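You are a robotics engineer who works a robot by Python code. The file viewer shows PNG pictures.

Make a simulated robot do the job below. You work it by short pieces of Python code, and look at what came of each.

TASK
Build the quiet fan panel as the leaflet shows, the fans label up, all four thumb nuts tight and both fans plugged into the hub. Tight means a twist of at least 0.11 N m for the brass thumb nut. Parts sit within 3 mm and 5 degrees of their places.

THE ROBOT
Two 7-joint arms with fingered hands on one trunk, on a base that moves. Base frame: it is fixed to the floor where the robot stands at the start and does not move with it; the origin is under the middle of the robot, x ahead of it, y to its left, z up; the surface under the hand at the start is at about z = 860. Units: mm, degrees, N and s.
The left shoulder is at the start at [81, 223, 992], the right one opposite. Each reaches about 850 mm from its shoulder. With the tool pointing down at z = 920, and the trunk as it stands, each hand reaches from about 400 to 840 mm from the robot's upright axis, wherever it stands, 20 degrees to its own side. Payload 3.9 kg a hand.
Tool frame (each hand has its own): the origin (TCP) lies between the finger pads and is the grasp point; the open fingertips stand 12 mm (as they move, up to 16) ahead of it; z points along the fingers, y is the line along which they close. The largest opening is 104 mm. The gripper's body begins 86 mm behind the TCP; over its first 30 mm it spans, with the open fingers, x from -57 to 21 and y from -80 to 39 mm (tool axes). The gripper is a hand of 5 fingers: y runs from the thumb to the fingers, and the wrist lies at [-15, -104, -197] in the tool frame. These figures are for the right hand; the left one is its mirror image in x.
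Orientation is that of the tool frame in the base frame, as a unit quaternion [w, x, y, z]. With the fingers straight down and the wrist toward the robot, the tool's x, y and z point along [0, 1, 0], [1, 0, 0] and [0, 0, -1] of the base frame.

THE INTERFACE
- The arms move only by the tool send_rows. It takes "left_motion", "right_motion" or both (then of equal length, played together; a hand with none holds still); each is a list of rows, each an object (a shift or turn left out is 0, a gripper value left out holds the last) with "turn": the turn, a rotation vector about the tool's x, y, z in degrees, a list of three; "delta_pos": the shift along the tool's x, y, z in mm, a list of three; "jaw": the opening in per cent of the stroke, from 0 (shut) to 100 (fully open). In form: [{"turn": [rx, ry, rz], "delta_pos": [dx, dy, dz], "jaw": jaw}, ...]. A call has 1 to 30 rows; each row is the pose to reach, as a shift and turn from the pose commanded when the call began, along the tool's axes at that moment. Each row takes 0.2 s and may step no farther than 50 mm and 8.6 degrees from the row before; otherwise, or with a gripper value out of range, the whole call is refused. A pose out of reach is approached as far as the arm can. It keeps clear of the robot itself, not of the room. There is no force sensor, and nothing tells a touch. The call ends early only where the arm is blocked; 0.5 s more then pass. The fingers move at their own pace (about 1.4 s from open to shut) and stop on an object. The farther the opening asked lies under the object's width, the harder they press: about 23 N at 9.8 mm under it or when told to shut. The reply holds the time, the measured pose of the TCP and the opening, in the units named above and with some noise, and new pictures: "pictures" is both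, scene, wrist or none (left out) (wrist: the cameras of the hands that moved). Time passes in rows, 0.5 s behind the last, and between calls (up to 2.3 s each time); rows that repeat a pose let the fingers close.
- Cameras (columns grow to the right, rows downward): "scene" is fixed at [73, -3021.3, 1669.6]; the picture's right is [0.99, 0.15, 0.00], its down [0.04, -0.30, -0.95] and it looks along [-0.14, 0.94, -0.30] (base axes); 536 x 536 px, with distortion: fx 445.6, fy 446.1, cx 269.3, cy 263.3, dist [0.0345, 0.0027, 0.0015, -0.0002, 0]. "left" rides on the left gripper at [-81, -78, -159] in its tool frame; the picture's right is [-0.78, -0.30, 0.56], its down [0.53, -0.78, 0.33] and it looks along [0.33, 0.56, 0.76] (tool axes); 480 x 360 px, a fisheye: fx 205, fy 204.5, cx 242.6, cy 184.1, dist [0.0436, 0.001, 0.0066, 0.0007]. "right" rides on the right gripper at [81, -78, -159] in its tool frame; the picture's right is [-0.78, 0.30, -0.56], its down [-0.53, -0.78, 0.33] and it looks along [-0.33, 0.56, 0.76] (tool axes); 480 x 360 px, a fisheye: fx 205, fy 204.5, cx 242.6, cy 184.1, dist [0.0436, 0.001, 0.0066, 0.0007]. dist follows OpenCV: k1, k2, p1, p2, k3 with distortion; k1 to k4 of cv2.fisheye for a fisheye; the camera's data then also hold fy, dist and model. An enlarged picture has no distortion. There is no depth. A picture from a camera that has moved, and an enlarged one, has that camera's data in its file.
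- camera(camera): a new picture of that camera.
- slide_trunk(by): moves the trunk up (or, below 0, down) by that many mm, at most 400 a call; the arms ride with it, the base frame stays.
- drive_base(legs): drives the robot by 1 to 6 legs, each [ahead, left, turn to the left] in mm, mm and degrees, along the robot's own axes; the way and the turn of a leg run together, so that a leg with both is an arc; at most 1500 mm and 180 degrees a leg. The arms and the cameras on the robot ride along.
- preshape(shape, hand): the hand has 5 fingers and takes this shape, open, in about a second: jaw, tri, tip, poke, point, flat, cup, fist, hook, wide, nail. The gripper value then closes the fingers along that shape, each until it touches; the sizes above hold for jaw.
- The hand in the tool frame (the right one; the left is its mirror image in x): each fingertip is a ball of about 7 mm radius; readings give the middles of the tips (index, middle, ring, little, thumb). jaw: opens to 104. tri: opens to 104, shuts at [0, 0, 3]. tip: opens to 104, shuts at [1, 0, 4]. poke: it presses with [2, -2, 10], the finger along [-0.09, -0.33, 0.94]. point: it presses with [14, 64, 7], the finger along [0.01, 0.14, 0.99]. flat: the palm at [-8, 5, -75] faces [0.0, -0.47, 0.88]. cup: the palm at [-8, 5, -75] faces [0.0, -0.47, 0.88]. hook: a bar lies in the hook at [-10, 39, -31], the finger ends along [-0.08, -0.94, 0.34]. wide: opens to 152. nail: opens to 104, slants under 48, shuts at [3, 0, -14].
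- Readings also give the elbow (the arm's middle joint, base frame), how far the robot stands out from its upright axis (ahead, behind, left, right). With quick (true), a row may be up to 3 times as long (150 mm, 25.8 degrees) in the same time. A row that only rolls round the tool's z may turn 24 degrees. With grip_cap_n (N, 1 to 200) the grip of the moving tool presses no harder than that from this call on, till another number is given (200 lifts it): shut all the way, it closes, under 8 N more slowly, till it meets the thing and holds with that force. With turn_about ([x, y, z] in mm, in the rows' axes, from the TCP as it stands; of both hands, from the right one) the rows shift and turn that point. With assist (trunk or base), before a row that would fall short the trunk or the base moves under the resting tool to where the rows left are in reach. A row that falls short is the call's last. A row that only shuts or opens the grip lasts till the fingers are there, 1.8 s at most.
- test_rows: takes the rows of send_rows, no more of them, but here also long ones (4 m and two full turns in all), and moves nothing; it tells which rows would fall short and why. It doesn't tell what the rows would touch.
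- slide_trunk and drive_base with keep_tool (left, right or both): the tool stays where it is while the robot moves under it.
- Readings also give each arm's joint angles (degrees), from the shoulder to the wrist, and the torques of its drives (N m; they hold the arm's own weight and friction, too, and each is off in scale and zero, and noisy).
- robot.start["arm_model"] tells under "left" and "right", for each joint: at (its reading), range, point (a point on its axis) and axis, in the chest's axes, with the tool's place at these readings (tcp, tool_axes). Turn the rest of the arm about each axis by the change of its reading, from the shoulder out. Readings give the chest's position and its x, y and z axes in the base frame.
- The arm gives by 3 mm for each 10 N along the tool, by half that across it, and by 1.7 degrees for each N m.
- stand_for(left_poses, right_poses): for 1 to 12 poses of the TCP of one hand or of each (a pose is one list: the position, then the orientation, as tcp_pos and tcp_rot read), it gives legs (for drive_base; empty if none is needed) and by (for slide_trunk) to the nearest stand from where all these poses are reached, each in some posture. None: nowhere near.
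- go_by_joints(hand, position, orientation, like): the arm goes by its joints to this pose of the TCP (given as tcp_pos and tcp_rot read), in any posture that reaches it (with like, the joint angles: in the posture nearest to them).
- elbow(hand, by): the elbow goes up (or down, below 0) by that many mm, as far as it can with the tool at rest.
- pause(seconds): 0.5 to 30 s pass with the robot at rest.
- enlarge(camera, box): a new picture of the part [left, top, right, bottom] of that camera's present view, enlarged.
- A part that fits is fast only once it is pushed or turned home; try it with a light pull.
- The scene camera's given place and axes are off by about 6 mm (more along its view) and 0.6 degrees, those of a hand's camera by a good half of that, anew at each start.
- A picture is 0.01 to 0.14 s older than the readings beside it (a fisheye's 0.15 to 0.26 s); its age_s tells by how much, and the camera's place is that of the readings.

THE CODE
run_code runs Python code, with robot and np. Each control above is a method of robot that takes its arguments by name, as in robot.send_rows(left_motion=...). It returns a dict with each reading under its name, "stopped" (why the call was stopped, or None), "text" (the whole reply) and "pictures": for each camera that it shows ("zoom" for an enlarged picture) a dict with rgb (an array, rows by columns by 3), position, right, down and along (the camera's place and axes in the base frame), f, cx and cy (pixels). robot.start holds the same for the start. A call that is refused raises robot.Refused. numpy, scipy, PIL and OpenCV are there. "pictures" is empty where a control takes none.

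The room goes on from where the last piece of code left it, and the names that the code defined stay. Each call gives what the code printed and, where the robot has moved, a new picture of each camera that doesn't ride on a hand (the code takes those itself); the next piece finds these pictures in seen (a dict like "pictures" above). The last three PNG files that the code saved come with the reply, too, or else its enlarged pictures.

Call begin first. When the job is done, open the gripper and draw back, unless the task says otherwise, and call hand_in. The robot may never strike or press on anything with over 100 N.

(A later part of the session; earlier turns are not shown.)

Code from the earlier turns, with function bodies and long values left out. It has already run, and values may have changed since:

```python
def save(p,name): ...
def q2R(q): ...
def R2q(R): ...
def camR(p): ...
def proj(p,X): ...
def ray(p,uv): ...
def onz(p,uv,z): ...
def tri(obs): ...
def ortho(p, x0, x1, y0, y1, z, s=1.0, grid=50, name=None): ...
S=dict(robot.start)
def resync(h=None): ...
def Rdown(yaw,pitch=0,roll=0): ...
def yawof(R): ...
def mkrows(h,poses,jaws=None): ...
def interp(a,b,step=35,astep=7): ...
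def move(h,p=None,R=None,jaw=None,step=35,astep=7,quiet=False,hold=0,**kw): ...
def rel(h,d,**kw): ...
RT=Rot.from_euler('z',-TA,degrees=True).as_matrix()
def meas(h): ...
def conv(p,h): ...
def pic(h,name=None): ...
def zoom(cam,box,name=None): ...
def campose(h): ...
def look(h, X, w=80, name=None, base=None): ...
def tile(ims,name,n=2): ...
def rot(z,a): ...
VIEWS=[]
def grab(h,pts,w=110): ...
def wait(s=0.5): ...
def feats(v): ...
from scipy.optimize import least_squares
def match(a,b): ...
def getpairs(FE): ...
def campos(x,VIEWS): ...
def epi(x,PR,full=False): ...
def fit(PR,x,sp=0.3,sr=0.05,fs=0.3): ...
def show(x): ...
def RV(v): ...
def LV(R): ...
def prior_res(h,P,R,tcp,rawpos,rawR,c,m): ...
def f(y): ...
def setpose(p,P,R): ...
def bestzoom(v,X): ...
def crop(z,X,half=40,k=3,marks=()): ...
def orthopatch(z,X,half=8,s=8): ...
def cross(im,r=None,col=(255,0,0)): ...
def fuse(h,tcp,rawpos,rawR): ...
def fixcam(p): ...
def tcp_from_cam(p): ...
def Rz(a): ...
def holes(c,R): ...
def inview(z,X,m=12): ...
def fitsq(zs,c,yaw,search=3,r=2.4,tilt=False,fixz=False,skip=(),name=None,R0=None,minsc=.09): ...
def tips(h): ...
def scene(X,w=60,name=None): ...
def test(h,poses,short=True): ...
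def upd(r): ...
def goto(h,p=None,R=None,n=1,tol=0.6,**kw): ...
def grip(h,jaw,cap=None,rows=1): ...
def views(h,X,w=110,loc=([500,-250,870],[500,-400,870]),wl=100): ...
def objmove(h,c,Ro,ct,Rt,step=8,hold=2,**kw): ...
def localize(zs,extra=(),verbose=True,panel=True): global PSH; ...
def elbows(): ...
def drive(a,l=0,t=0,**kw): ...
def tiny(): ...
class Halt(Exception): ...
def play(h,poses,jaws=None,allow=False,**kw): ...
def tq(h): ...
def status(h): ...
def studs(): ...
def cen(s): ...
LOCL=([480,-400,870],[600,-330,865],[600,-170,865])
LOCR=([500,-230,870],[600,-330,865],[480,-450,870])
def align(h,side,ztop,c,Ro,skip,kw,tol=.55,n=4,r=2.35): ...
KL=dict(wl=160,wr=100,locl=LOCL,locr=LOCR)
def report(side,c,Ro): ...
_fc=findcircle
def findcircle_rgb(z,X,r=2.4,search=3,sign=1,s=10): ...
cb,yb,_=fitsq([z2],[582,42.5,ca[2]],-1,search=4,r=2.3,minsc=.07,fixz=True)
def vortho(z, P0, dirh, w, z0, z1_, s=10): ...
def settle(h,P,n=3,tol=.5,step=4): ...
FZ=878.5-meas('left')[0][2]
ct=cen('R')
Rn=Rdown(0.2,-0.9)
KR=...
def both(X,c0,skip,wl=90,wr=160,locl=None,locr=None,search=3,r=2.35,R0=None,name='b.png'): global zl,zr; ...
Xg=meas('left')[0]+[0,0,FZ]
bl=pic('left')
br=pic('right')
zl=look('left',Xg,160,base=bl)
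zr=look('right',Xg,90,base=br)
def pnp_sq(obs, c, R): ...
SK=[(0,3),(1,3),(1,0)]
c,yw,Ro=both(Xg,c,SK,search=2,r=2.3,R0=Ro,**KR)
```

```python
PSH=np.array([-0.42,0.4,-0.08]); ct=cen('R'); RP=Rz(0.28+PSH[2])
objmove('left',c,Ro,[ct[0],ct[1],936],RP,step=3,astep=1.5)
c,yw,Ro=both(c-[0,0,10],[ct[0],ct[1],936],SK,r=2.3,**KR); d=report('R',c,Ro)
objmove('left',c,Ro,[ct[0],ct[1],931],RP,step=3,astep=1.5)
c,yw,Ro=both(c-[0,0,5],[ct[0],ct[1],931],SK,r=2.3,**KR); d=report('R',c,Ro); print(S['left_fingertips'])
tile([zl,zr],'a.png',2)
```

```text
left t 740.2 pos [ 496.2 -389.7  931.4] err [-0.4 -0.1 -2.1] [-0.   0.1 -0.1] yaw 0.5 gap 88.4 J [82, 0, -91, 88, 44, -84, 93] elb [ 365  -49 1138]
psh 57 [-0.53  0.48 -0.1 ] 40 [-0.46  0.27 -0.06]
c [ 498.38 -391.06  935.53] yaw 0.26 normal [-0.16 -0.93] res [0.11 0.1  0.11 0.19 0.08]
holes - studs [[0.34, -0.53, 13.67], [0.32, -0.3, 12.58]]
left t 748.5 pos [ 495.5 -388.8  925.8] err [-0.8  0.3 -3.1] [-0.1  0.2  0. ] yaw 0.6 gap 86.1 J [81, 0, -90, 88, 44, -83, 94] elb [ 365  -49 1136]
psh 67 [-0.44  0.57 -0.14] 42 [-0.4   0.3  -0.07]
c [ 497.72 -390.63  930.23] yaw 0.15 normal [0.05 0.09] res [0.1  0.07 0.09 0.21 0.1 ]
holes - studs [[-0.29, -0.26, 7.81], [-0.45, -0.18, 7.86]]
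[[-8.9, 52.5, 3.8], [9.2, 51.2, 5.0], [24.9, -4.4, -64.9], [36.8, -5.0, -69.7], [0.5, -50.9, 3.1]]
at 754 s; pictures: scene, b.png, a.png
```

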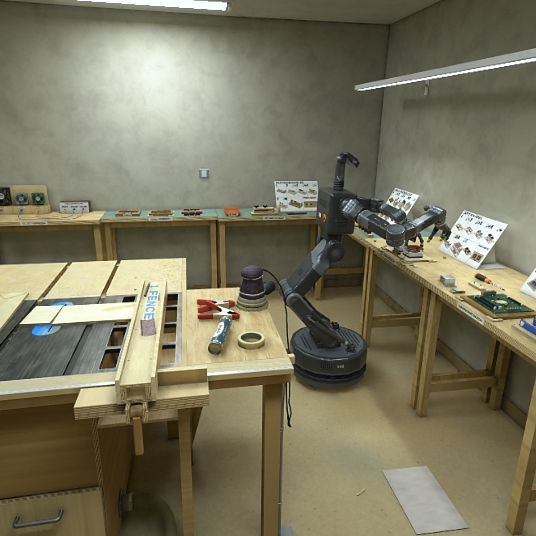

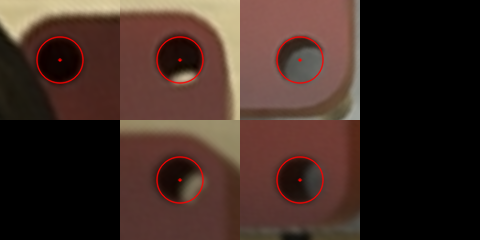

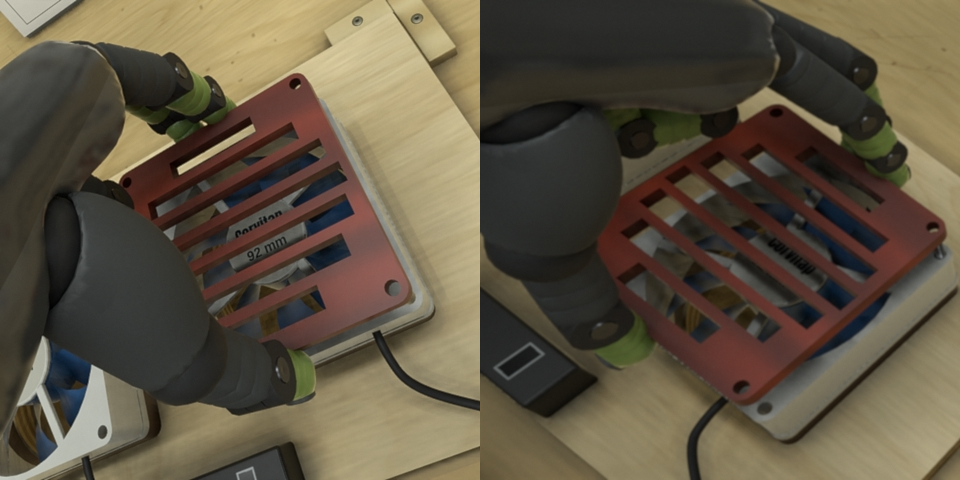

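```python
rel('left',[0.3,0.2,-7],step=1,hold=1)
SK2=[(0,3),(1,3)]
c,yw,Ro=both(c-[0,0,7],[ct[0],ct[1],923.5],SK2,r=2.3,search=2,**KR); d=report('R',c,Ro); print(S['left_fingertips'])
tile([zl,zr],'a.png',2)
```

```text
left t 757.8 pos [ 496.2 -389.8  920.9] err [-0.4 -0.9 -1. ] [-0.1  0.2  0. ] yaw 0.6 gap 84.9 J [80, 0, -91, 88, 43, -82, 94] elb [ 365  -47 1128]
psh 61 [-0.73  0.44 -0.05] 36 [-0.46  0.12 -0.19]
c [ 497.52 -390.85  924.03] yaw 0.17 normal [-0.67 -2.96] res [0.15 0.14 0.21 0.12 0.64 0.06]
holes - studs [[-0.48, -0.36, 3.27], [-0.62, -0.31, -0.01]]
[[-8.9, 52.5, 3.8], [9.1, 50.9, 4.1], [24.9, -4.4, -64.9], [36.8, -5.0, -69.7], [0.5, -50.9, 3.1]]
at 763 s; pictures: scene, b.png, a.png
```

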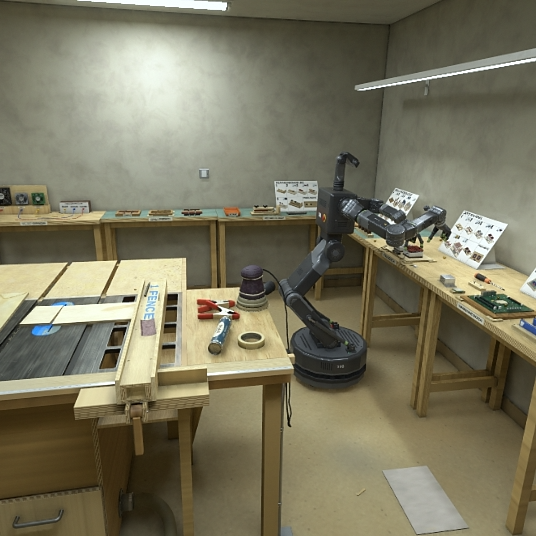

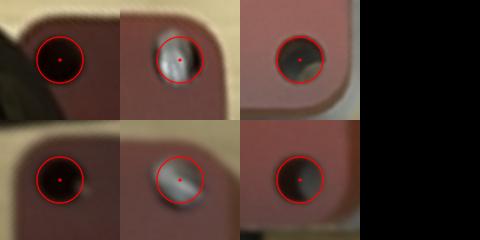

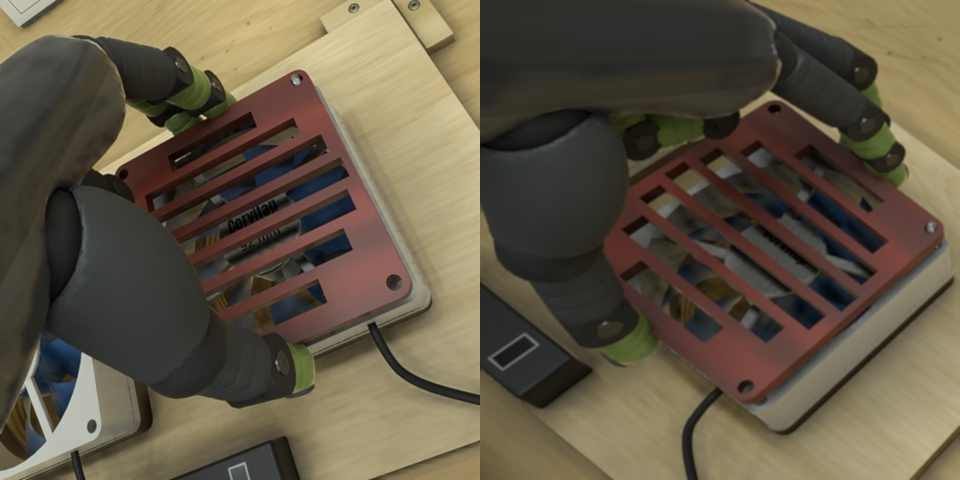

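```python
rel('left',[0.2,0.2,-5],step=1,hold=1)
SK2=[(0,3),(1,3),(0,1),(1,1)]
c,yw,Ro=both(c-[0,0,5],c-[0,0,5],SK2,r=2.3,search=2,R0=Ro,name=None,**KR); d=report('R',c,Ro); print(S['left_fingertips'])
tile([zl,zr],'a.png',2)
```

```text
left t 766.8 pos [ 496.8 -388.8  916.1] err [ 0.  -0.1 -0.8] [-0.2 -0.   0. ] yaw 0.6 gap 85.7 J [80, 0, -91, 88, 42, -82, 94] elb [ 365  -48 1130]
psh 56 [-0.48  0.48 -0.05] 37 [-0.51  0.19 -0.13]
c [ 498.48 -389.88  918.82] yaw 0.04 normal [-1.05 -3.34] res [0.15 0.21 0.2  0.14]
holes - studs [[0.48, 0.39, -1.94], [0.17, 0.27, -5.23]]
[[-7.5, 51.8, 4.4], [9.1, 50.9, 4.1], [24.9, -4.4, -64.9], [36.8, -5.0, -69.7], [0.5, -50.9, 3.1]]
at 772 s; pictures: scene, a.png
```

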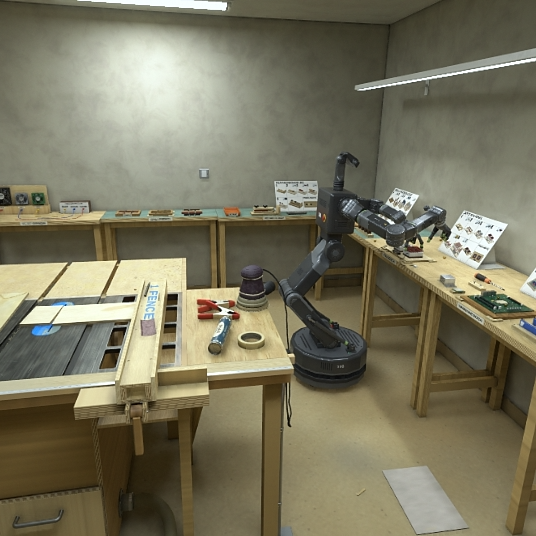

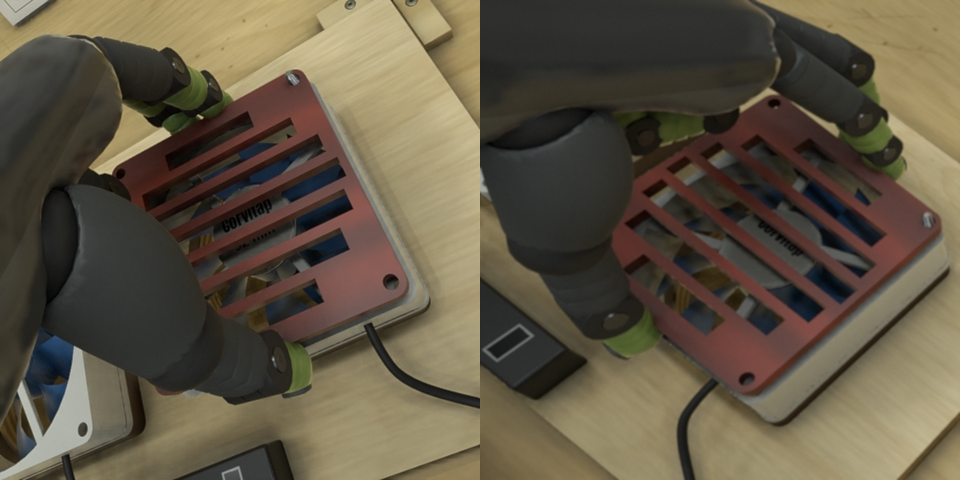

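```python
rel('left',[0,0,-2],step=1,hold=1)
grip('left',100); rel('left',[0,0,65],step=12)
goto('left',[540,-230,1010],Rdown(-25),n=0)
c,yw,Ro=both([ct[0],ct[1],910],[ct[0],ct[1],913.4],[(0,1),(0,3),(1,1),(1,3)],name=None,r=2.3,search=2,wl=90,wr=90,locl=LOCL,locr=KR['locr'])
tile([zl,zr],'a.png',2)
```

```text
left t 774.9 pos [ 496.1 -389.   915.8] err [-0.7 -0.3  0.9] [-0.1 -0.2 -0.2] yaw 0.4 gap 87.9 J [80, 0, -91, 88, 42, -82, 94] elb [ 364  -50 1126]
left t 780.4 pos [ 496.1 -387.6  912.9] err [-0.7  1.1 -2. ] [-0.2  0.  -0.2] yaw 0.4 gap 96.6 J [80, 0, -91, 88, 42, -82, 94] elb [ 364  -50 1126]
left t 782.3 pos [ 495.6 -387.2  976.6] err [-1.2  1.5 -3.3] [-0.2  0.   0. ] yaw 0.6 gap 96.6 J [86, 0, -87, 90, 48, -87, 92] elb [ 370  -46 1161]
left t 784.3 pos [ 542.5 -232.2 1013.2] err [ 2.5 -2.2  3.2] [ 0.  -0.1 -0.2] yaw -25.2 gap 96.6 J [90, 28, -84, 101, 61, -70, 50] elb [ 344  106 1184]
psh 76 [-0.24  0.08 -0.09] 39 [-0.69  0.17 -0.27]
c [ 497.61 -389.8   913.85] yaw 0.39 normal [-0.23 -0.23] res [0.15 0.   0.15]
at 790 s; pictures: scene, a.png
```

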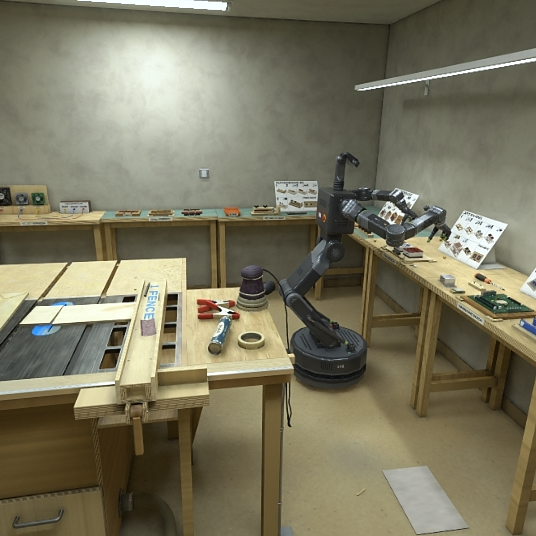

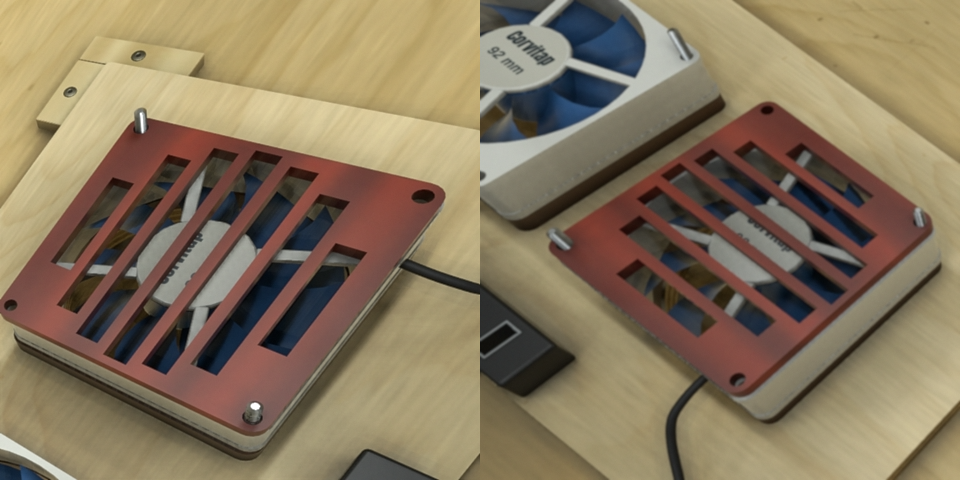

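```python
Rg=Rdown(yb,-0.9)
goto('left',[cb[0],cb[1],980],Rg,n=0)
goto('left',[cb[0],cb[1],930],Rg,n=0,step=15)
assert (RT@S['left_elbow'])[2]>1130
goto('left',[cb[0],cb[1],895],Rg,n=0,step=10)
b=pic('left'); z1=look('left',cb,150,base=b); c2,yw,_=fitsq([z1],cb,yb,fixz=True,search=3,r=2.3,skip=[(0,3)],minsc=.07); print(tips('left')[[0,1,4]],tcp_from_cam(z1)[0])
tile([z1],'a.png',1)
```

```text
left t 794.7 pos [579.5  44.8 978.1] err [-1.   3.2 -1.9] [-0.2  0.   0. ] yaw -1.6 gap 96.6 J [84, 59, -84, 99, 61, -61, 44] elb [ 225  242 1174]
left t 796.3 pos [579.1  38.9 930.8] err [-1.4 -2.7  0.8] [-0.2  0.   0. ] yaw -1.6 gap 96.6 J [79, 58, -85, 98, 55, -56, 47] elb [ 229  236 1153]
left t 797.9 pos [581.7  41.9 894.4] err [ 1.2  0.3 -0.6] [0.4 0.2 0. ] yaw -1.6 gap 96.6 J [77, 57, -88, 96, 52, -52, 49] elb [ 233  233 1143]
c [580.49  40.86 878.58] yaw -1.64 normal [0. 0.] res [0.03 0.11 0.07]
[[639.9  32.1 890.8]
 [639.7  48.9 891.1]
 [522.7  43.4 891.7]] [581.65979401  41.9577229  894.32436111]
at 799 s; pictures: scene, a.png
```

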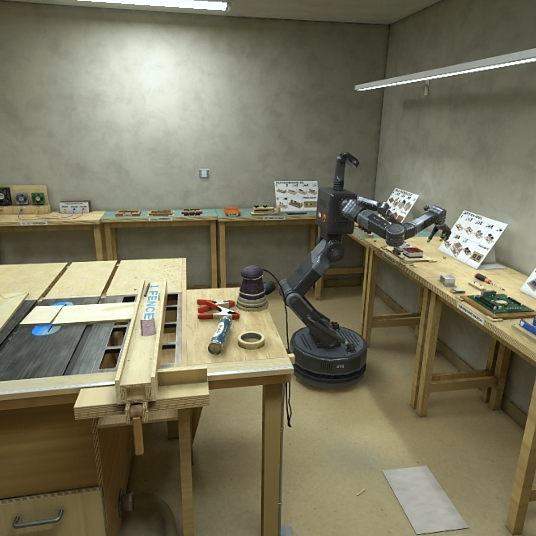

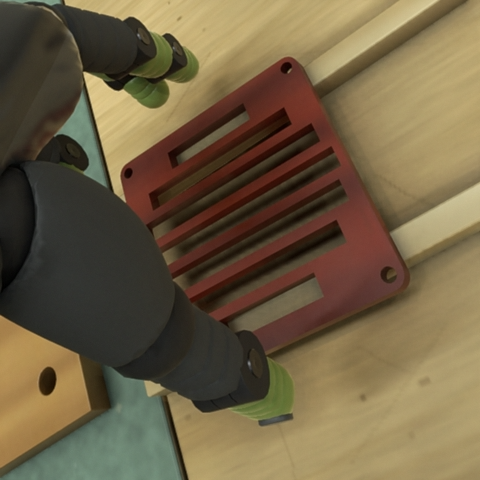

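```python
settle('left',[c2[0]+.3,c2[1],878.0],tol=.7); print(tips('left')[[0,1,4]])
grip('left',0,12,rows=3); print(S['left_fingertips'],tips('left')[[0,1,4]]); FZ=878.5-meas('left')[0][2]
rel('left',[0,0,15],step=4,hold=1); wait(2); print(S['left_fingertips'])
assert 82<S['left_finger_gap']<93
za=look('left',cb+[0,0,15],160)
rel('left',[0,0,60],step=10)
goto('right',[530,-450,1020],Rdown(20,0,15),n=0)
ct=cen('L'); Rn=Rdown(0.2,-0.9)
move('left',[ct[0],ct[1],953],Rn,step=12); print(S['left_fingertips'])
goto('left',[ct[0],ct[1],940],Rn,step=5,n=0)
Xg=meas('left')[0]+[0,0,FZ]
bl=pic('left'); br=pic('right'); zl=look('left',Xg,160,base=bl); zr=look('right',Xg,90,base=br)
tile([za,zl,zr],'a.png',3)
```

```text
left t 804.8 pos [579.4  39.9 877.8] err [-0.2 -0.3  1.1] [0.4 0.2 0. ] yaw -1.6 gap 96.6 J [75, 56, -89, 95, 50, -51, 51] elb [ 234  231 1139]
[[637.6  30.1 874.2]
 [637.4  46.9 874.5]
 [520.4  41.4 875.1]]
left t 806.5 pos [579.5  39.9 877.8] err [-0.1 -0.3  1.1] [0.4 0.2 0. ] yaw -1.6 gap 84.7 J [75, 56, -89, 95, 50, -51, 51] elb [ 231  232 1136]
[[-8.6, 50.6, 3.9], [8.1, 50.5, 4.9], [24.9, -7.2, -59.8], [36.2, -7.0, -65.7], [1.4, -50.6, 3.7]] [[629.9  29.9 874.5]
 [630.3  46.6 873.6]
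 [529.   42.7 873.5]]
left t 808.1 pos [582.2  38.6 891.2] err [ 2.6 -1.6 -0.5] [0.4 0.2 0. ] yaw -1.6 gap 84.5 J [76, 57, -88, 96, 51, -52, 50] elb [ 232  234 1144]
[[-8.6, 50.6, 3.9], [8.1, 50.6, 3.8], [26.7, -4.1, -65.9], [36.6, -4.8, -71.7], [-1.3, -50.9, 3.0]]
left t 813.4 pos [581.4  41.  951.7] err [1.8 0.8 0. ] [0.4 0.  0. ] yaw -1.6 gap 86.0 J [82, 58, -84, 98, 57, -59, 46] elb [ 231  239 1160]
right t 815.9 pos [ 529.3 -452.3 1020.7] err [-0.7 -2.3  0.7] [ 0.3  0.  -0.1] yaw 19.9 gap 95.9 J [60, 52, -44, 105, -106, 73, -151] elb [ 237 -730 1092]
left t 822.6 pos [ 500.6 -258.2  951.8] err [ 3.2 -0.5 -1.2] [ 0.5 -0.  -0.1] yaw 0.1 gap 85.6 J [82, 19, -88, 106, 43, -89, 86] elb [ 357   56 1146]
[[-8.6, 50.6, 3.9], [8.1, 51.0, 4.8], [26.7, -4.1, -65.9], [36.6, -4.8, -71.7], [-0.3, -51.2, 2.9]]
left t 824.1 pos [ 496.3 -257.2  938.7] err [-1.1  0.5 -1.3] [-0.  -0.2 -0.2] yaw -0.0 gap 85.6 J [81, 19, -89, 107, 41, -88, 87] elb [ 355   61 1135]
at 826 s; pictures: scene, a.png
```

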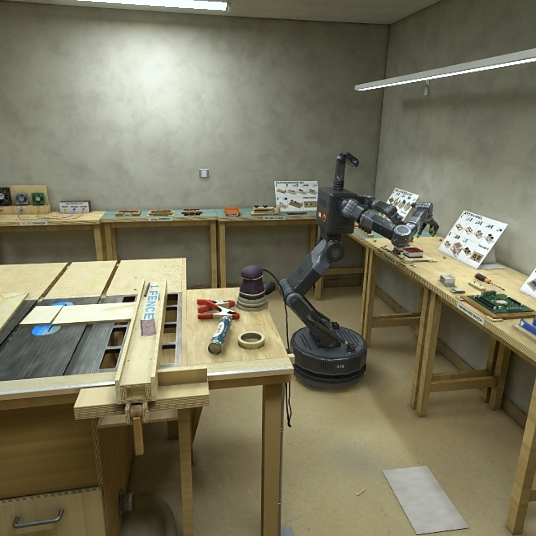

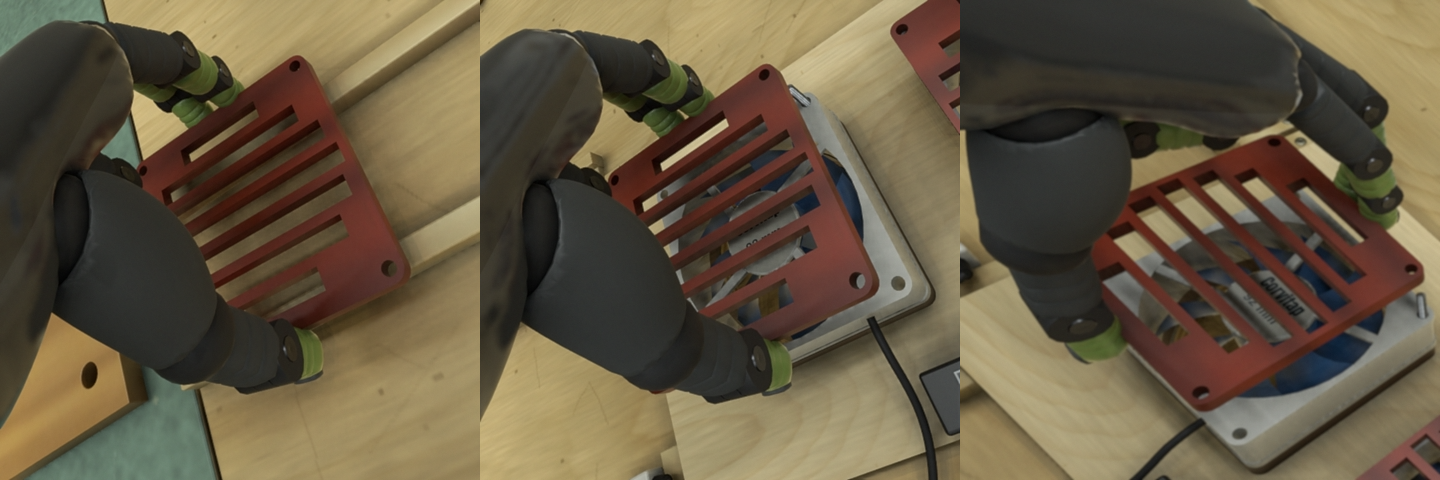

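```python
c,Ro=pnp_sq([(zl,0,(615-480,180)),(zl,1,(765-480,74)),(zl,2,(858-480,280)),(zr,0,(1274-960,142)),(zr,1,(1411-960,269)),(zr,2,(1201-960,393))],Xg,np.eye(3)); print(c,np.degrees(Ro[:2,2]))
SK=[(0,3),(1,3)]; KL['wr']=90
c,yw,Ro=both(Xg,c,SK,search=2,r=2.3,R0=Ro,**KL); report('L',c,Ro)
objmove('left',c,Ro,[ct[0],ct[1],935],RP,step=3,astep=1.5)
c,yw,Ro=both(c-[0,0,5],[ct[0],ct[1],935],SK,r=2.3,**KL); d=report('L',c,Ro)
objmove('left',c,Ro,[ct[0],ct[1],931],RP,step=3,astep=1.5)
c,yw,Ro=both(c-[0,0,5],[ct[0],ct[1],931],SK,r=2.3,**KL); d=report('L',c,Ro); print(S['left_fingertips'])
```

```text
pnp res [0.28 0.17 0.2  0.2  0.31 0.07]
[ 496.23180736 -255.58055505  940.49083467] [-0.75409117  1.50768236]
psh 24 [-0.38  0.58 -0.11] 19 [-0.4   0.32 -0.08]
c [ 495.57 -255.69  940.67] yaw -0.73 normal [-0.59  1.23] res [0.09 0.22 0.25 0.08 0.31 0.22]
holes - studs [[-0.94, 2.2, 16.95], [-2.43, 1.08, 19.58]]
left t 836.1 pos [ 498.  -258.9  932.5] err [-1.3  0.8 -1.8] [ 0.  -0.2  0.1] yaw 1.2 gap 84.4 J [80, 18, -89, 105, 41, -90, 88] elb [ 354   53 1134]
psh 21 [-0.4   0.43 -0.05] 15 [-0.44  0.33 -0.07]
c [ 497.77 -257.99  933.2 ] yaw 0.18 normal [-0.66 -0.13] res [1.05 0.22 0.45 2.   0.39 0.32]
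holes - studs [[0.53, -0.35, 10.42], [0.36, -0.12, 11.18]]
left t 843.6 pos [ 497.  -258.1  929.7] err [-2.   1.3 -2.4] [-0.3 -0.2 -0. ] yaw 1.1 gap 84.4 J [80, 18, -89, 105, 42, -89, 87] elb [ 355   52 1131]
psh 13 [-0.49  0.29 -0.08] 18 [-0.43  0.31 -0.07]
c [ 496.96 -257.84  932.34] yaw 0.86 normal [0.99 0.26] res [0.06 0.22 0.26 0.06 0.27 0.18]
holes - studs [[-1.06, -0.77, 10.48], [-0.26, 0.44, 9.41]]
[[-8.7, 50.6, 3.5], [8.5, 51.7, 3.9], [26.7, -4.1, -65.9], [36.6, -4.8, -71.7], [0.3, -50.7, 1.8]]
at 849 s; pictures: scene, b.png
```

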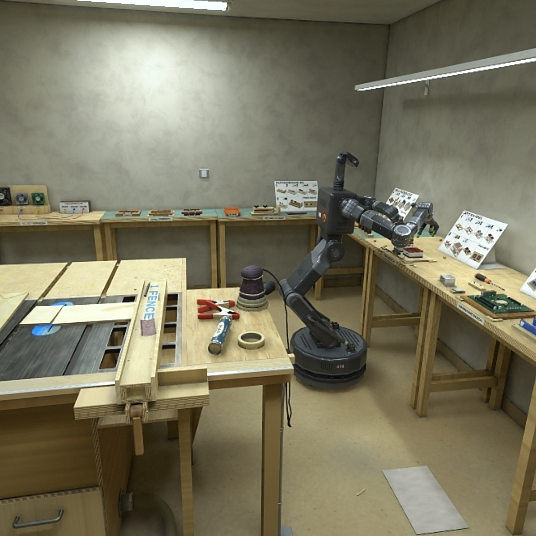

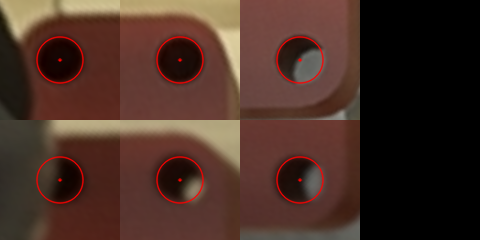

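```python
objmove('left',c,Ro,[ct[0],ct[1],930],RP,step=3,astep=1.5)
c,yw,Ro=both(c-[0,0,5],[ct[0],ct[1],930],SK,r=2.3,name=None,**KL); d=report('L',c,Ro)
if np.linalg.norm(d[:,:2],axis=1).max()<0.9:
    m=-d[:,:2].mean(0)*.7
    rel('left',[m[0],m[1],-0.5],hold=0); rel('left',[0,0,-6],step=1,hold=1)
    c,yw,Ro=both(c-[0,0,7],[ct[0],ct[1],923.5],SK,r=2.3,search=2,name=None,**KL); d=report('L',c,Ro)
tile([zl,zr],'a.png',2)
```

```text
left t 851.9 pos [ 498.1 -258.6  927. ] err [-1.4  0.7 -2.7] [-0.2 -0.   0.1] yaw 0.5 gap 86.4 J [80, 18, -89, 105, 41, -89, 88] elb [ 352   55 1131]
psh 19 [-0.31  0.44 -0.11] 15 [-0.53  0.32 -0.07]
c [ 498.72 -256.5   927.77] yaw -0.79 normal [-1.53  0.96] res [1.32 0.26 0.5  1.93 0.37 0.39]
holes - studs [[2.19, 1.74, 3.59], [0.64, 0.54, 7.15]]
at 857 s; pictures: scene, a.png
```

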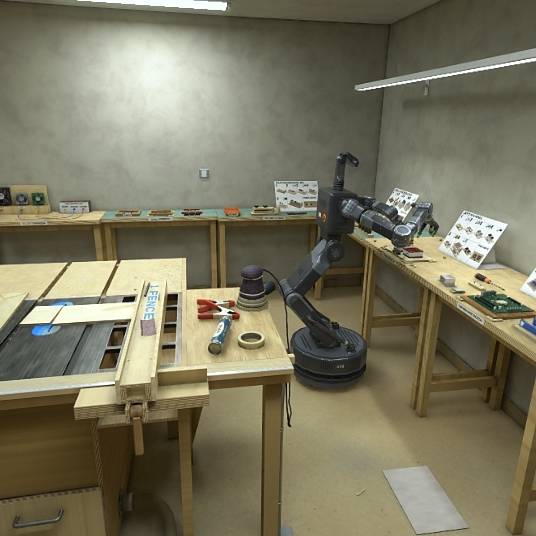

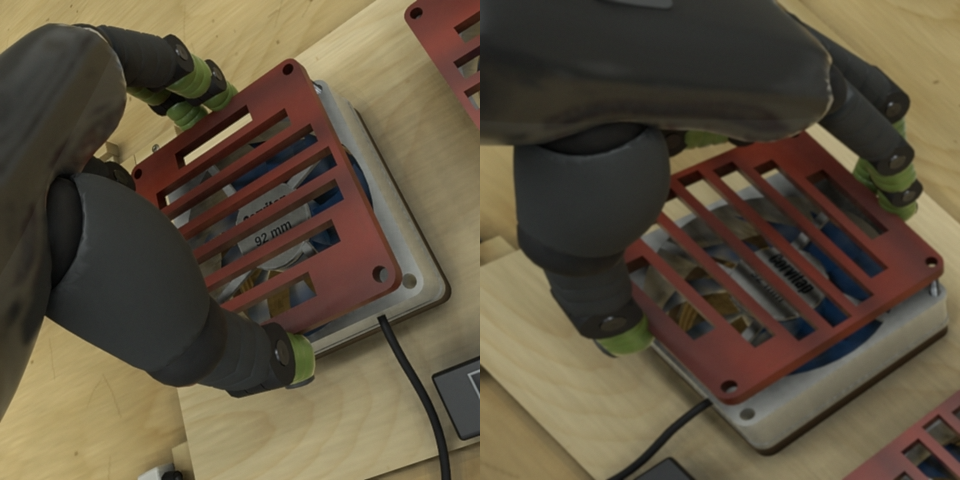

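```python
SK=[(0,3),(1,3),(1,0)]
c,yw,Ro=fitsq([zl,zr],[ct[0],ct[1],930],0.2,tilt=True,skip=SK,r=2.3,minsc=.07,name='b.png'); d=report('L',c,Ro)
```

```text
c [ 497.63 -257.23  930.22] yaw 0.11 normal [ 0.07 -0.13] res [0.04 0.22 0.3  0.28 0.28]
holes - studs [[0.31, 0.46, 7.96], [0.03, 0.58, 7.68]]
at 857 s; pictures: b.png
```

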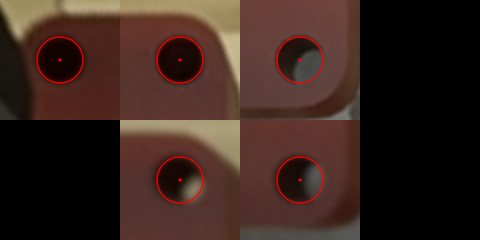

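```python
rel('left',[-0.1,-0.4,-7],step=1,hold=1)
c,yw,Ro=both(c-[0,0,7],[ct[0],ct[1],923.5],SK,r=2.3,search=2,**KL); d=report('L',c,Ro)
tile([zl,zr],'a.png',2)
```

```text
left t 861.2 pos [ 497.1 -258.8  923.3] err [-2.3  0.9  0.6] [-0.2 -0.   0.2] yaw 0.7 gap 84.4 J [79, 18, -90, 105, 40, -89, 88] elb [ 356   51 1127]
psh 13 [-0.42  0.59 -0.08] 15 [-0.46  0.31 -0.07]
c [ 497.33 -257.13  924.18] yaw -0.27 normal [-0.5  -2.13] res [0.05 0.33 0.23 0.45 0.18]
holes - studs [[0.31, 0.89, 2.97], [-0.51, 0.44, 0.6]]
at 867 s; pictures: scene, b.png, a.png
```

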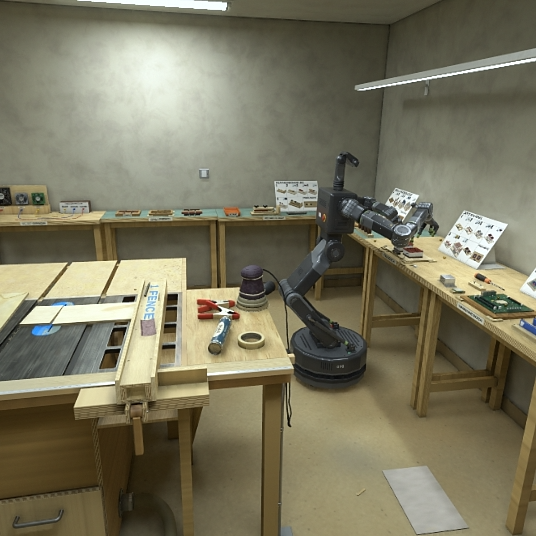

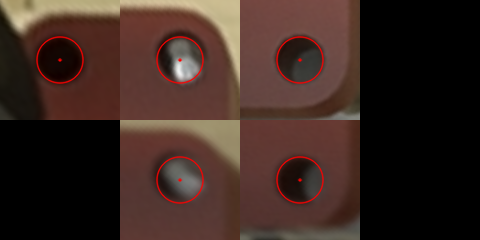

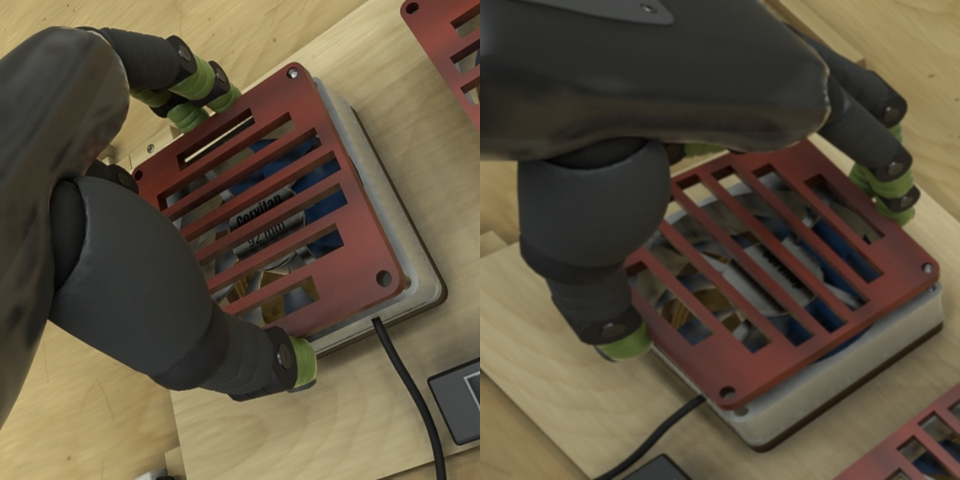

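```python
rel('left',[0.2,-0.3,-5.5],step=1,hold=1)
c,yw,Ro=both(c-[0,0,5],c-[0,0,5.5],[(0,3),(1,3),(1,0),(0,1),(1,1)],r=2.3,search=2,R0=Ro,name=None,**KL); d=report('L',c,Ro)
tile([zl,zr],'a.png',2)
```

```text
left t 870.0 pos [ 497.8 -259.4  915.4] err [-1.8  0.6 -1.8] [-0.1 -0.1  0.2] yaw 0.7 gap 84.3 J [79, 18, -90, 105, 39, -88, 88] elb [ 354   51 1124]
psh 12 [-0.4   0.15 -0.08] 12 [-0.32  0.38 -0.05]
c [ 498.11 -257.7   916.59] yaw 0.03 normal [-0.44 -2.09] res [0.   0.27 0.26]
holes - studs [[0.81, -0.18, -4.63], [0.42, -0.2, -7.0]]
at 876 s; pictures: scene, a.png
```

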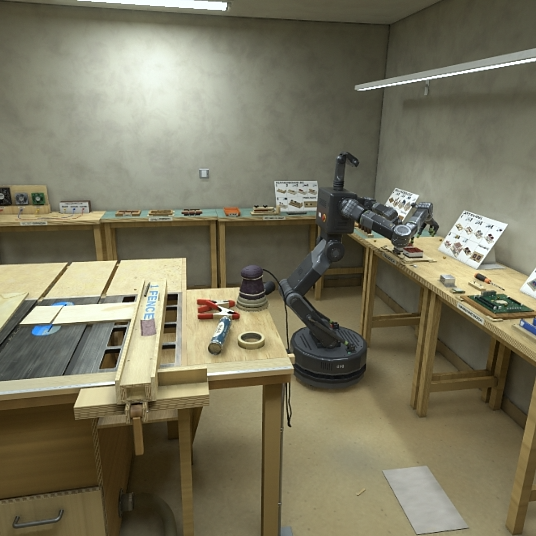

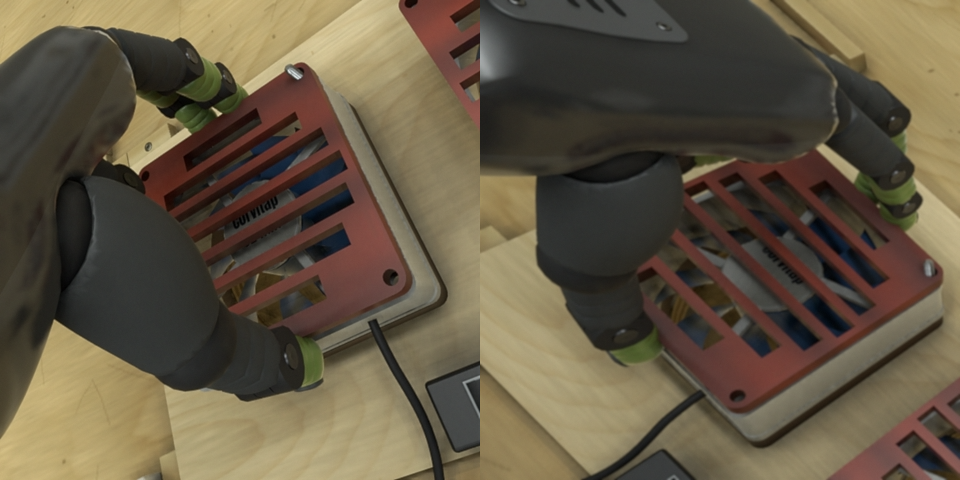

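```python
grip('left',100); rel('left',[0,0,65],step=12)
goto('left',[540,-130,1010],Rdown(-20),n=0)
c,yw,Ro=both([ct[0],ct[1],910],[ct[0],ct[1],913.4],[(0,1),(0,3),(1,1),(1,3)],name=None,r=2.3,search=2,wl=100,wr=90,locl=LOCL,locr=LOCR)
N3=np.array([690,-437,868.]); b=pic('right'); zn=look('right',N3,22,base=b); zs_=scene(N3,10)
tile([zl,zr,zn,zs_],'a.png',2)
```

```text
left t 882.7 pos [ 497.7 -259.8  915.6] err [-1.9  0.2 -1.6] [-0.1 -0.1  0.2] yaw 0.6 gap 95.3 J [79, 18, -90, 105, 39, -88, 88] elb [ 350   51 1122]
left t 884.6 pos [ 496.6 -260.6  980.8] err [-3.  -0.6 -1.4] [-0.  -0.2  0.2] yaw 0.6 gap 95.3 J [85, 18, -85, 107, 47, -93, 86] elb [ 360   54 1158]
left t 886.6 pos [ 540.  -129.3 1009.9] err [ 0.   0.7 -0.1] [-0.2  0.1 -0.1] yaw -20.1 gap 95.3 J [85, 43, -79, 107, 62, -70, 46] elb [ 292  184 1173]
psh 77 [-0.27  0.63 -0.07] 25 [ 0.08 -0.21 -0.12]
c [ 498.4  -258.46  912.74] yaw 0.18 normal [-0.17 -0.18] res [0.35 0.44 0.44 0.12]
at 895 s; pictures: scene, a.png
```

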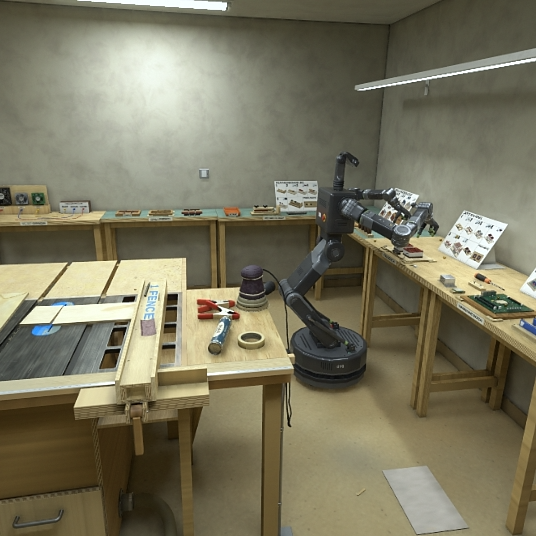

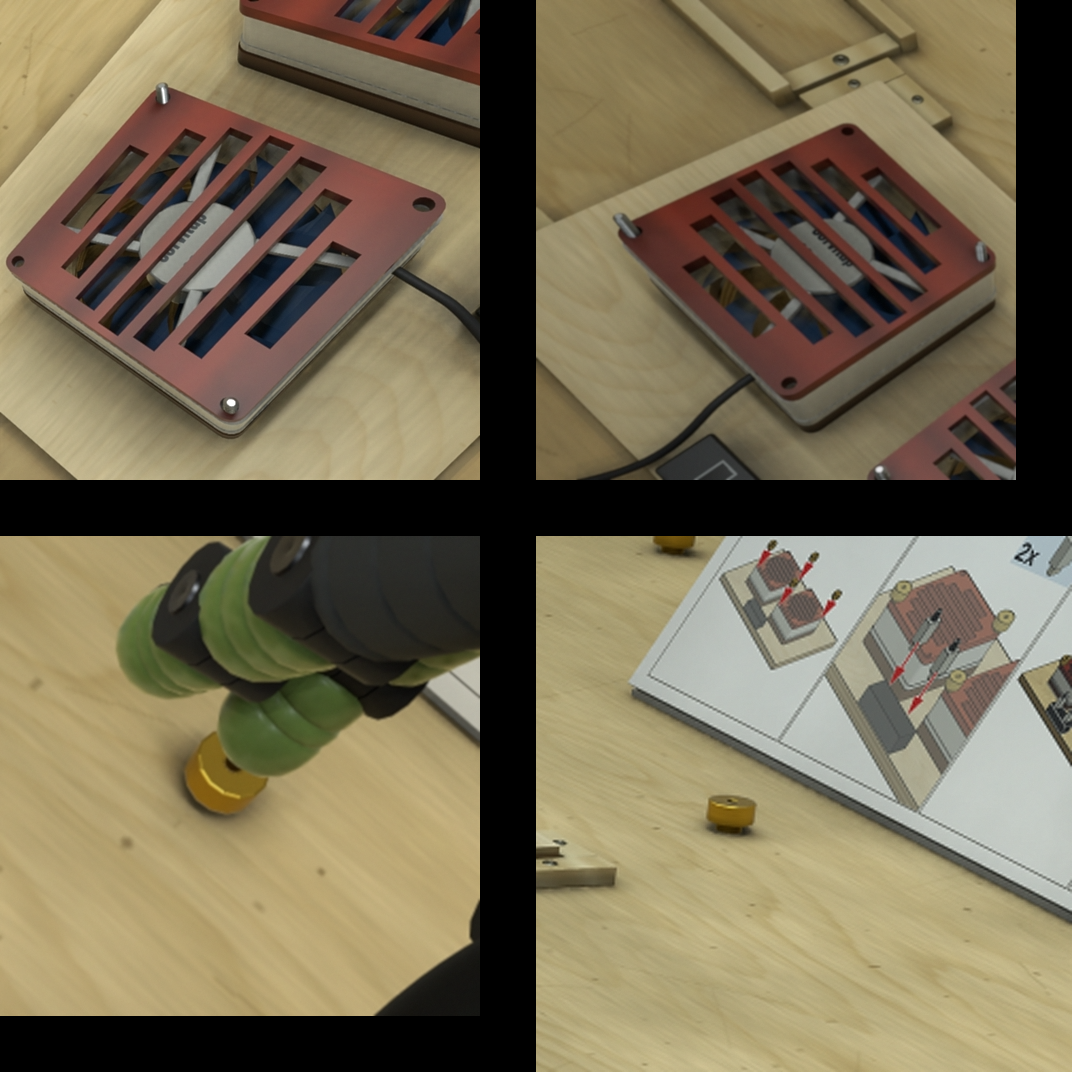

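```python
N1=np.array([410,13,872.])
goto('left',[450,50,960],Rdown(0),n=0)
b=pic('left'); zn=look('left',N1,30,base=b); print(zn['position'])
o=np.asarray(ortho(zn,395,425,-2,28,872.5,16,5))
for j in (25,):
    grip('left',j); print(S['left_fingertips'])
za=look('left',meas('left')[0],120)
r=upd(robot.preshape(shape='tip',hand='left')); print(S['left_fingertips']); resync('left')
grip('left',25); print(S['left_fingertips'])
zb=look('left',meas('left')[0],120)
zc=scene(N1,8); zd=scene(N3,8)
tile([zn,o,za,zb,zc,zd],'a.png',3)
```

```text
left t 900.0 pos [449.6  50.1 960.5] err [-0.4  0.1  0.5] [-0.2 -0.1 -0.3] yaw -0.3 gap 95.3 J [76, 77, -80, 127, 54, -65, 56] elb [ 137  282 1172]
[ 371.46662369  -33.71467103 1122.4304647 ]
left t 903.4 pos [449.6  50.1 960.6] err [-0.4  0.1  0.6] [-0.2 -0.1 -0.3] yaw -0.3 gap 23.8 J [76, 77, -80, 127, 54, -65, 56] elb [ 137  282 1172]
[[-8.2, 20.5, 3.9], [8.5, 20.0, 3.7], [24.4, -7.5, -56.8], [37.5, -8.6, -61.7], [-0.4, -21.1, 2.8]]
[[-3.4, 56.9, 2.7], [11.0, -3.8, -41.9], [24.4, -7.5, -56.8], [37.5, -8.6, -61.7], [0.3, -58.1, 1.6]]
left t 907.9 pos [449.6  50.1 960.6] err [0. 0. 0.] [0. 0. 0.] yaw -0.3 gap 26.2 J [76, 77, -80, 127, 54, -65, 56] elb [ 137  282 1172]
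[[-1.3, 15.7, 3.1], [9.4, -4.5, -49.6], [24.4, -7.5, -56.8], [36.0, -9.5, -62.0], [0.1, -17.9, 2.0]]
at 911 s; pictures: scene, a.png
```

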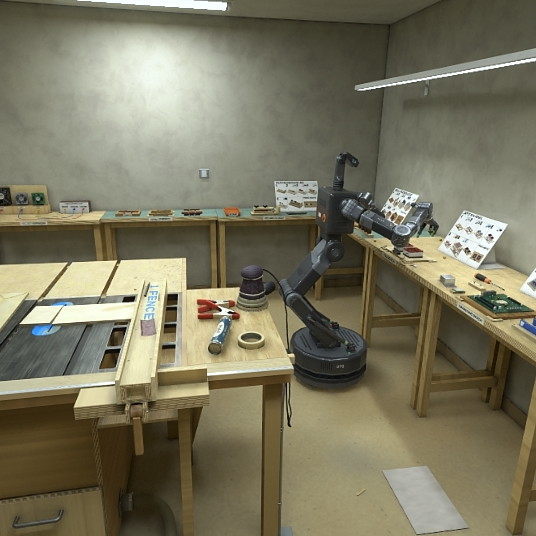

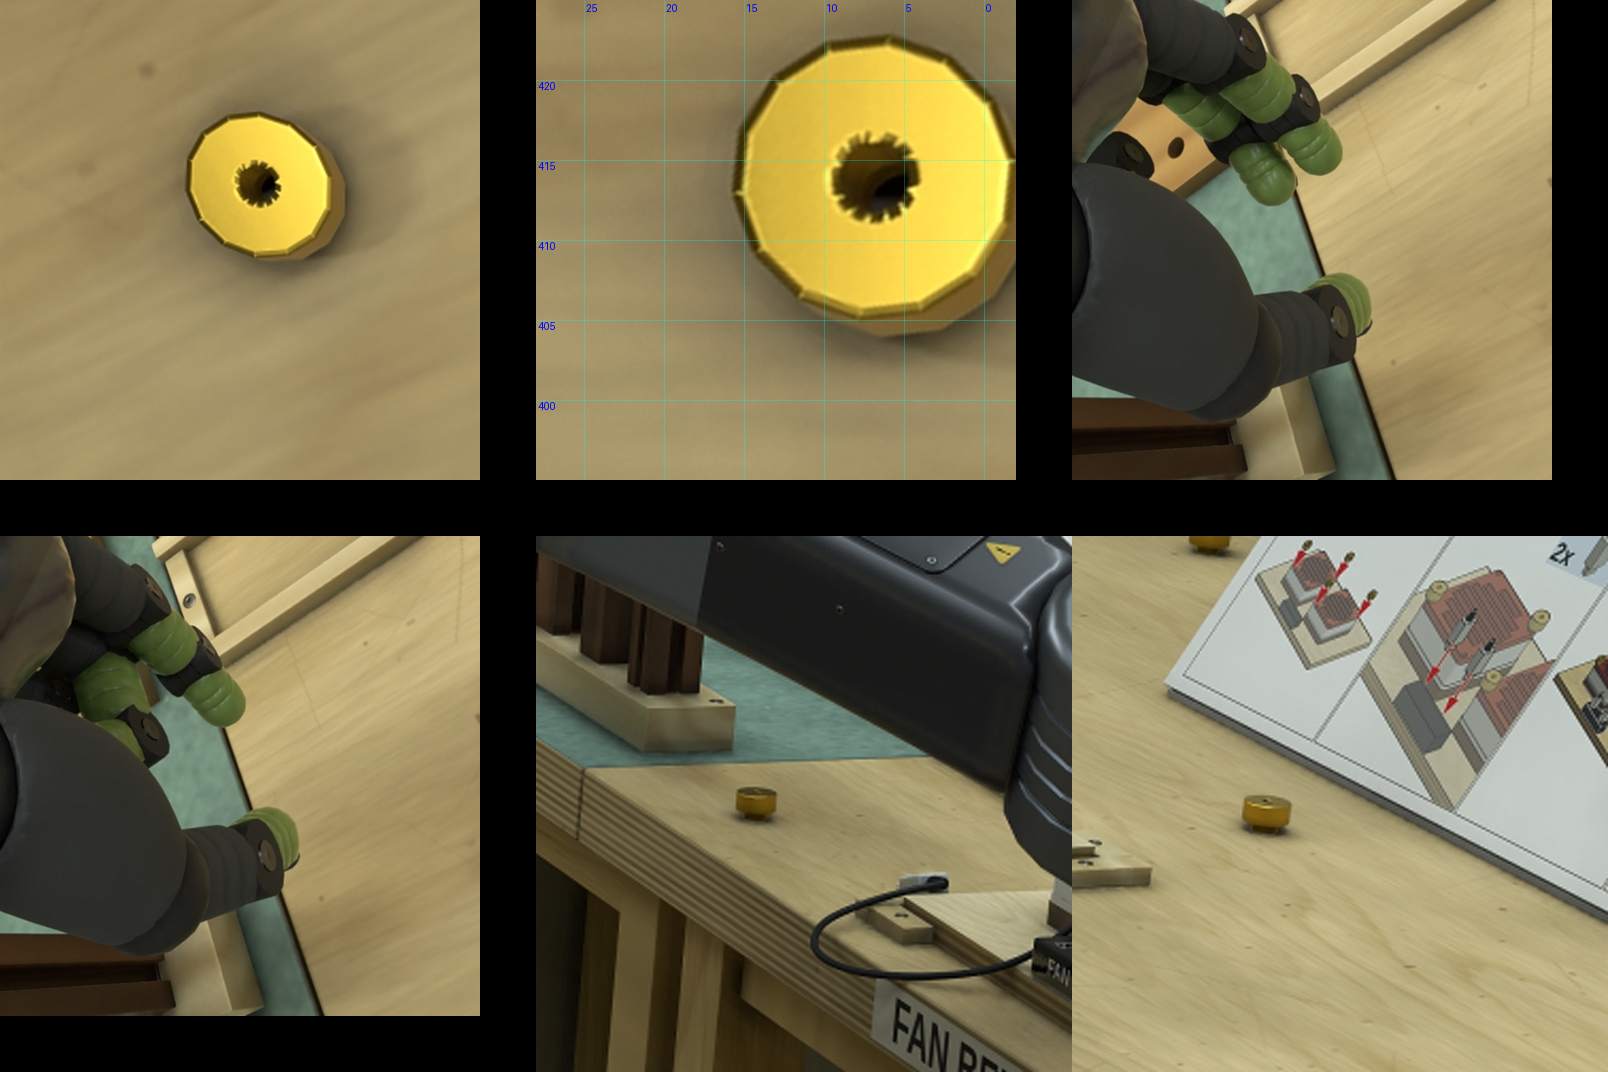

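```python
findcircle=_fc
goto('left',[500,-40,1000],Rdown(-10),n=0)
def nutfit(zs,X,search=4,r=2.4,name=None,fixz=False):
    X=np.array(X,float)
    for it in range(3):
        obs=[];ims=[]
        for z in zs:
            Y,sc=findcircle(z,X,r,search if it<2 else 1.2); obs.append((z,proj(z,Y))); ims.append(cross(cross(orthopatch(z,Y,12,8),r*8),9*8))
        if len(zs)>1 and not fixz: X,res=tri(obs)
        else: X=np.mean([onz(z,u,X[2]) for z,u in obs],0); res=None
    if name: tile(ims,name,4)
    print('nut',np.round(X,2),res); return X,ims
b=pic('left'); zn2=look('left',[414,7,872],30,base=b)
N1,i1=nutfit([zn,zn2],[414,6.8,872.5])
old=[z for z in (bestzoom(v,N3) for v in (VIEWS[0],VIEWS[1],VIEWS[2],VIEWS[7],VIEWS[8])) if z is not None]
N3,i3=nutfit(old,[687,-434,872.5],search=6)
tile(i1+i3,'a.png',4)
zz=[z for z in old]
tile([vortho(z,N3,(np.cross(N3-z['position'],[0,0,1])/np.linalg.norm(np.cross(N3-z['position'],[0,0,1])))[:2],30,850,885,8) for z in zz],'b.png',5)
```

```text
left t 914.7 pos [ 500.   -39.6 1001.2] err [0.  0.4 1.2] [0.4 0.4 0.2] yaw -9.8 gap 25.7 J [83, 59, -79, 118, 59, -72, 52] elb [ 226  237 1174]
nut [413.43   6.27 877.47] [0.66 0.66]
nut [ 688.09 -434.    872.3 ] [0.16 0.18 0.24 0.19 0.45]
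at 916 s; pictures: scene, a.png, b.png
```

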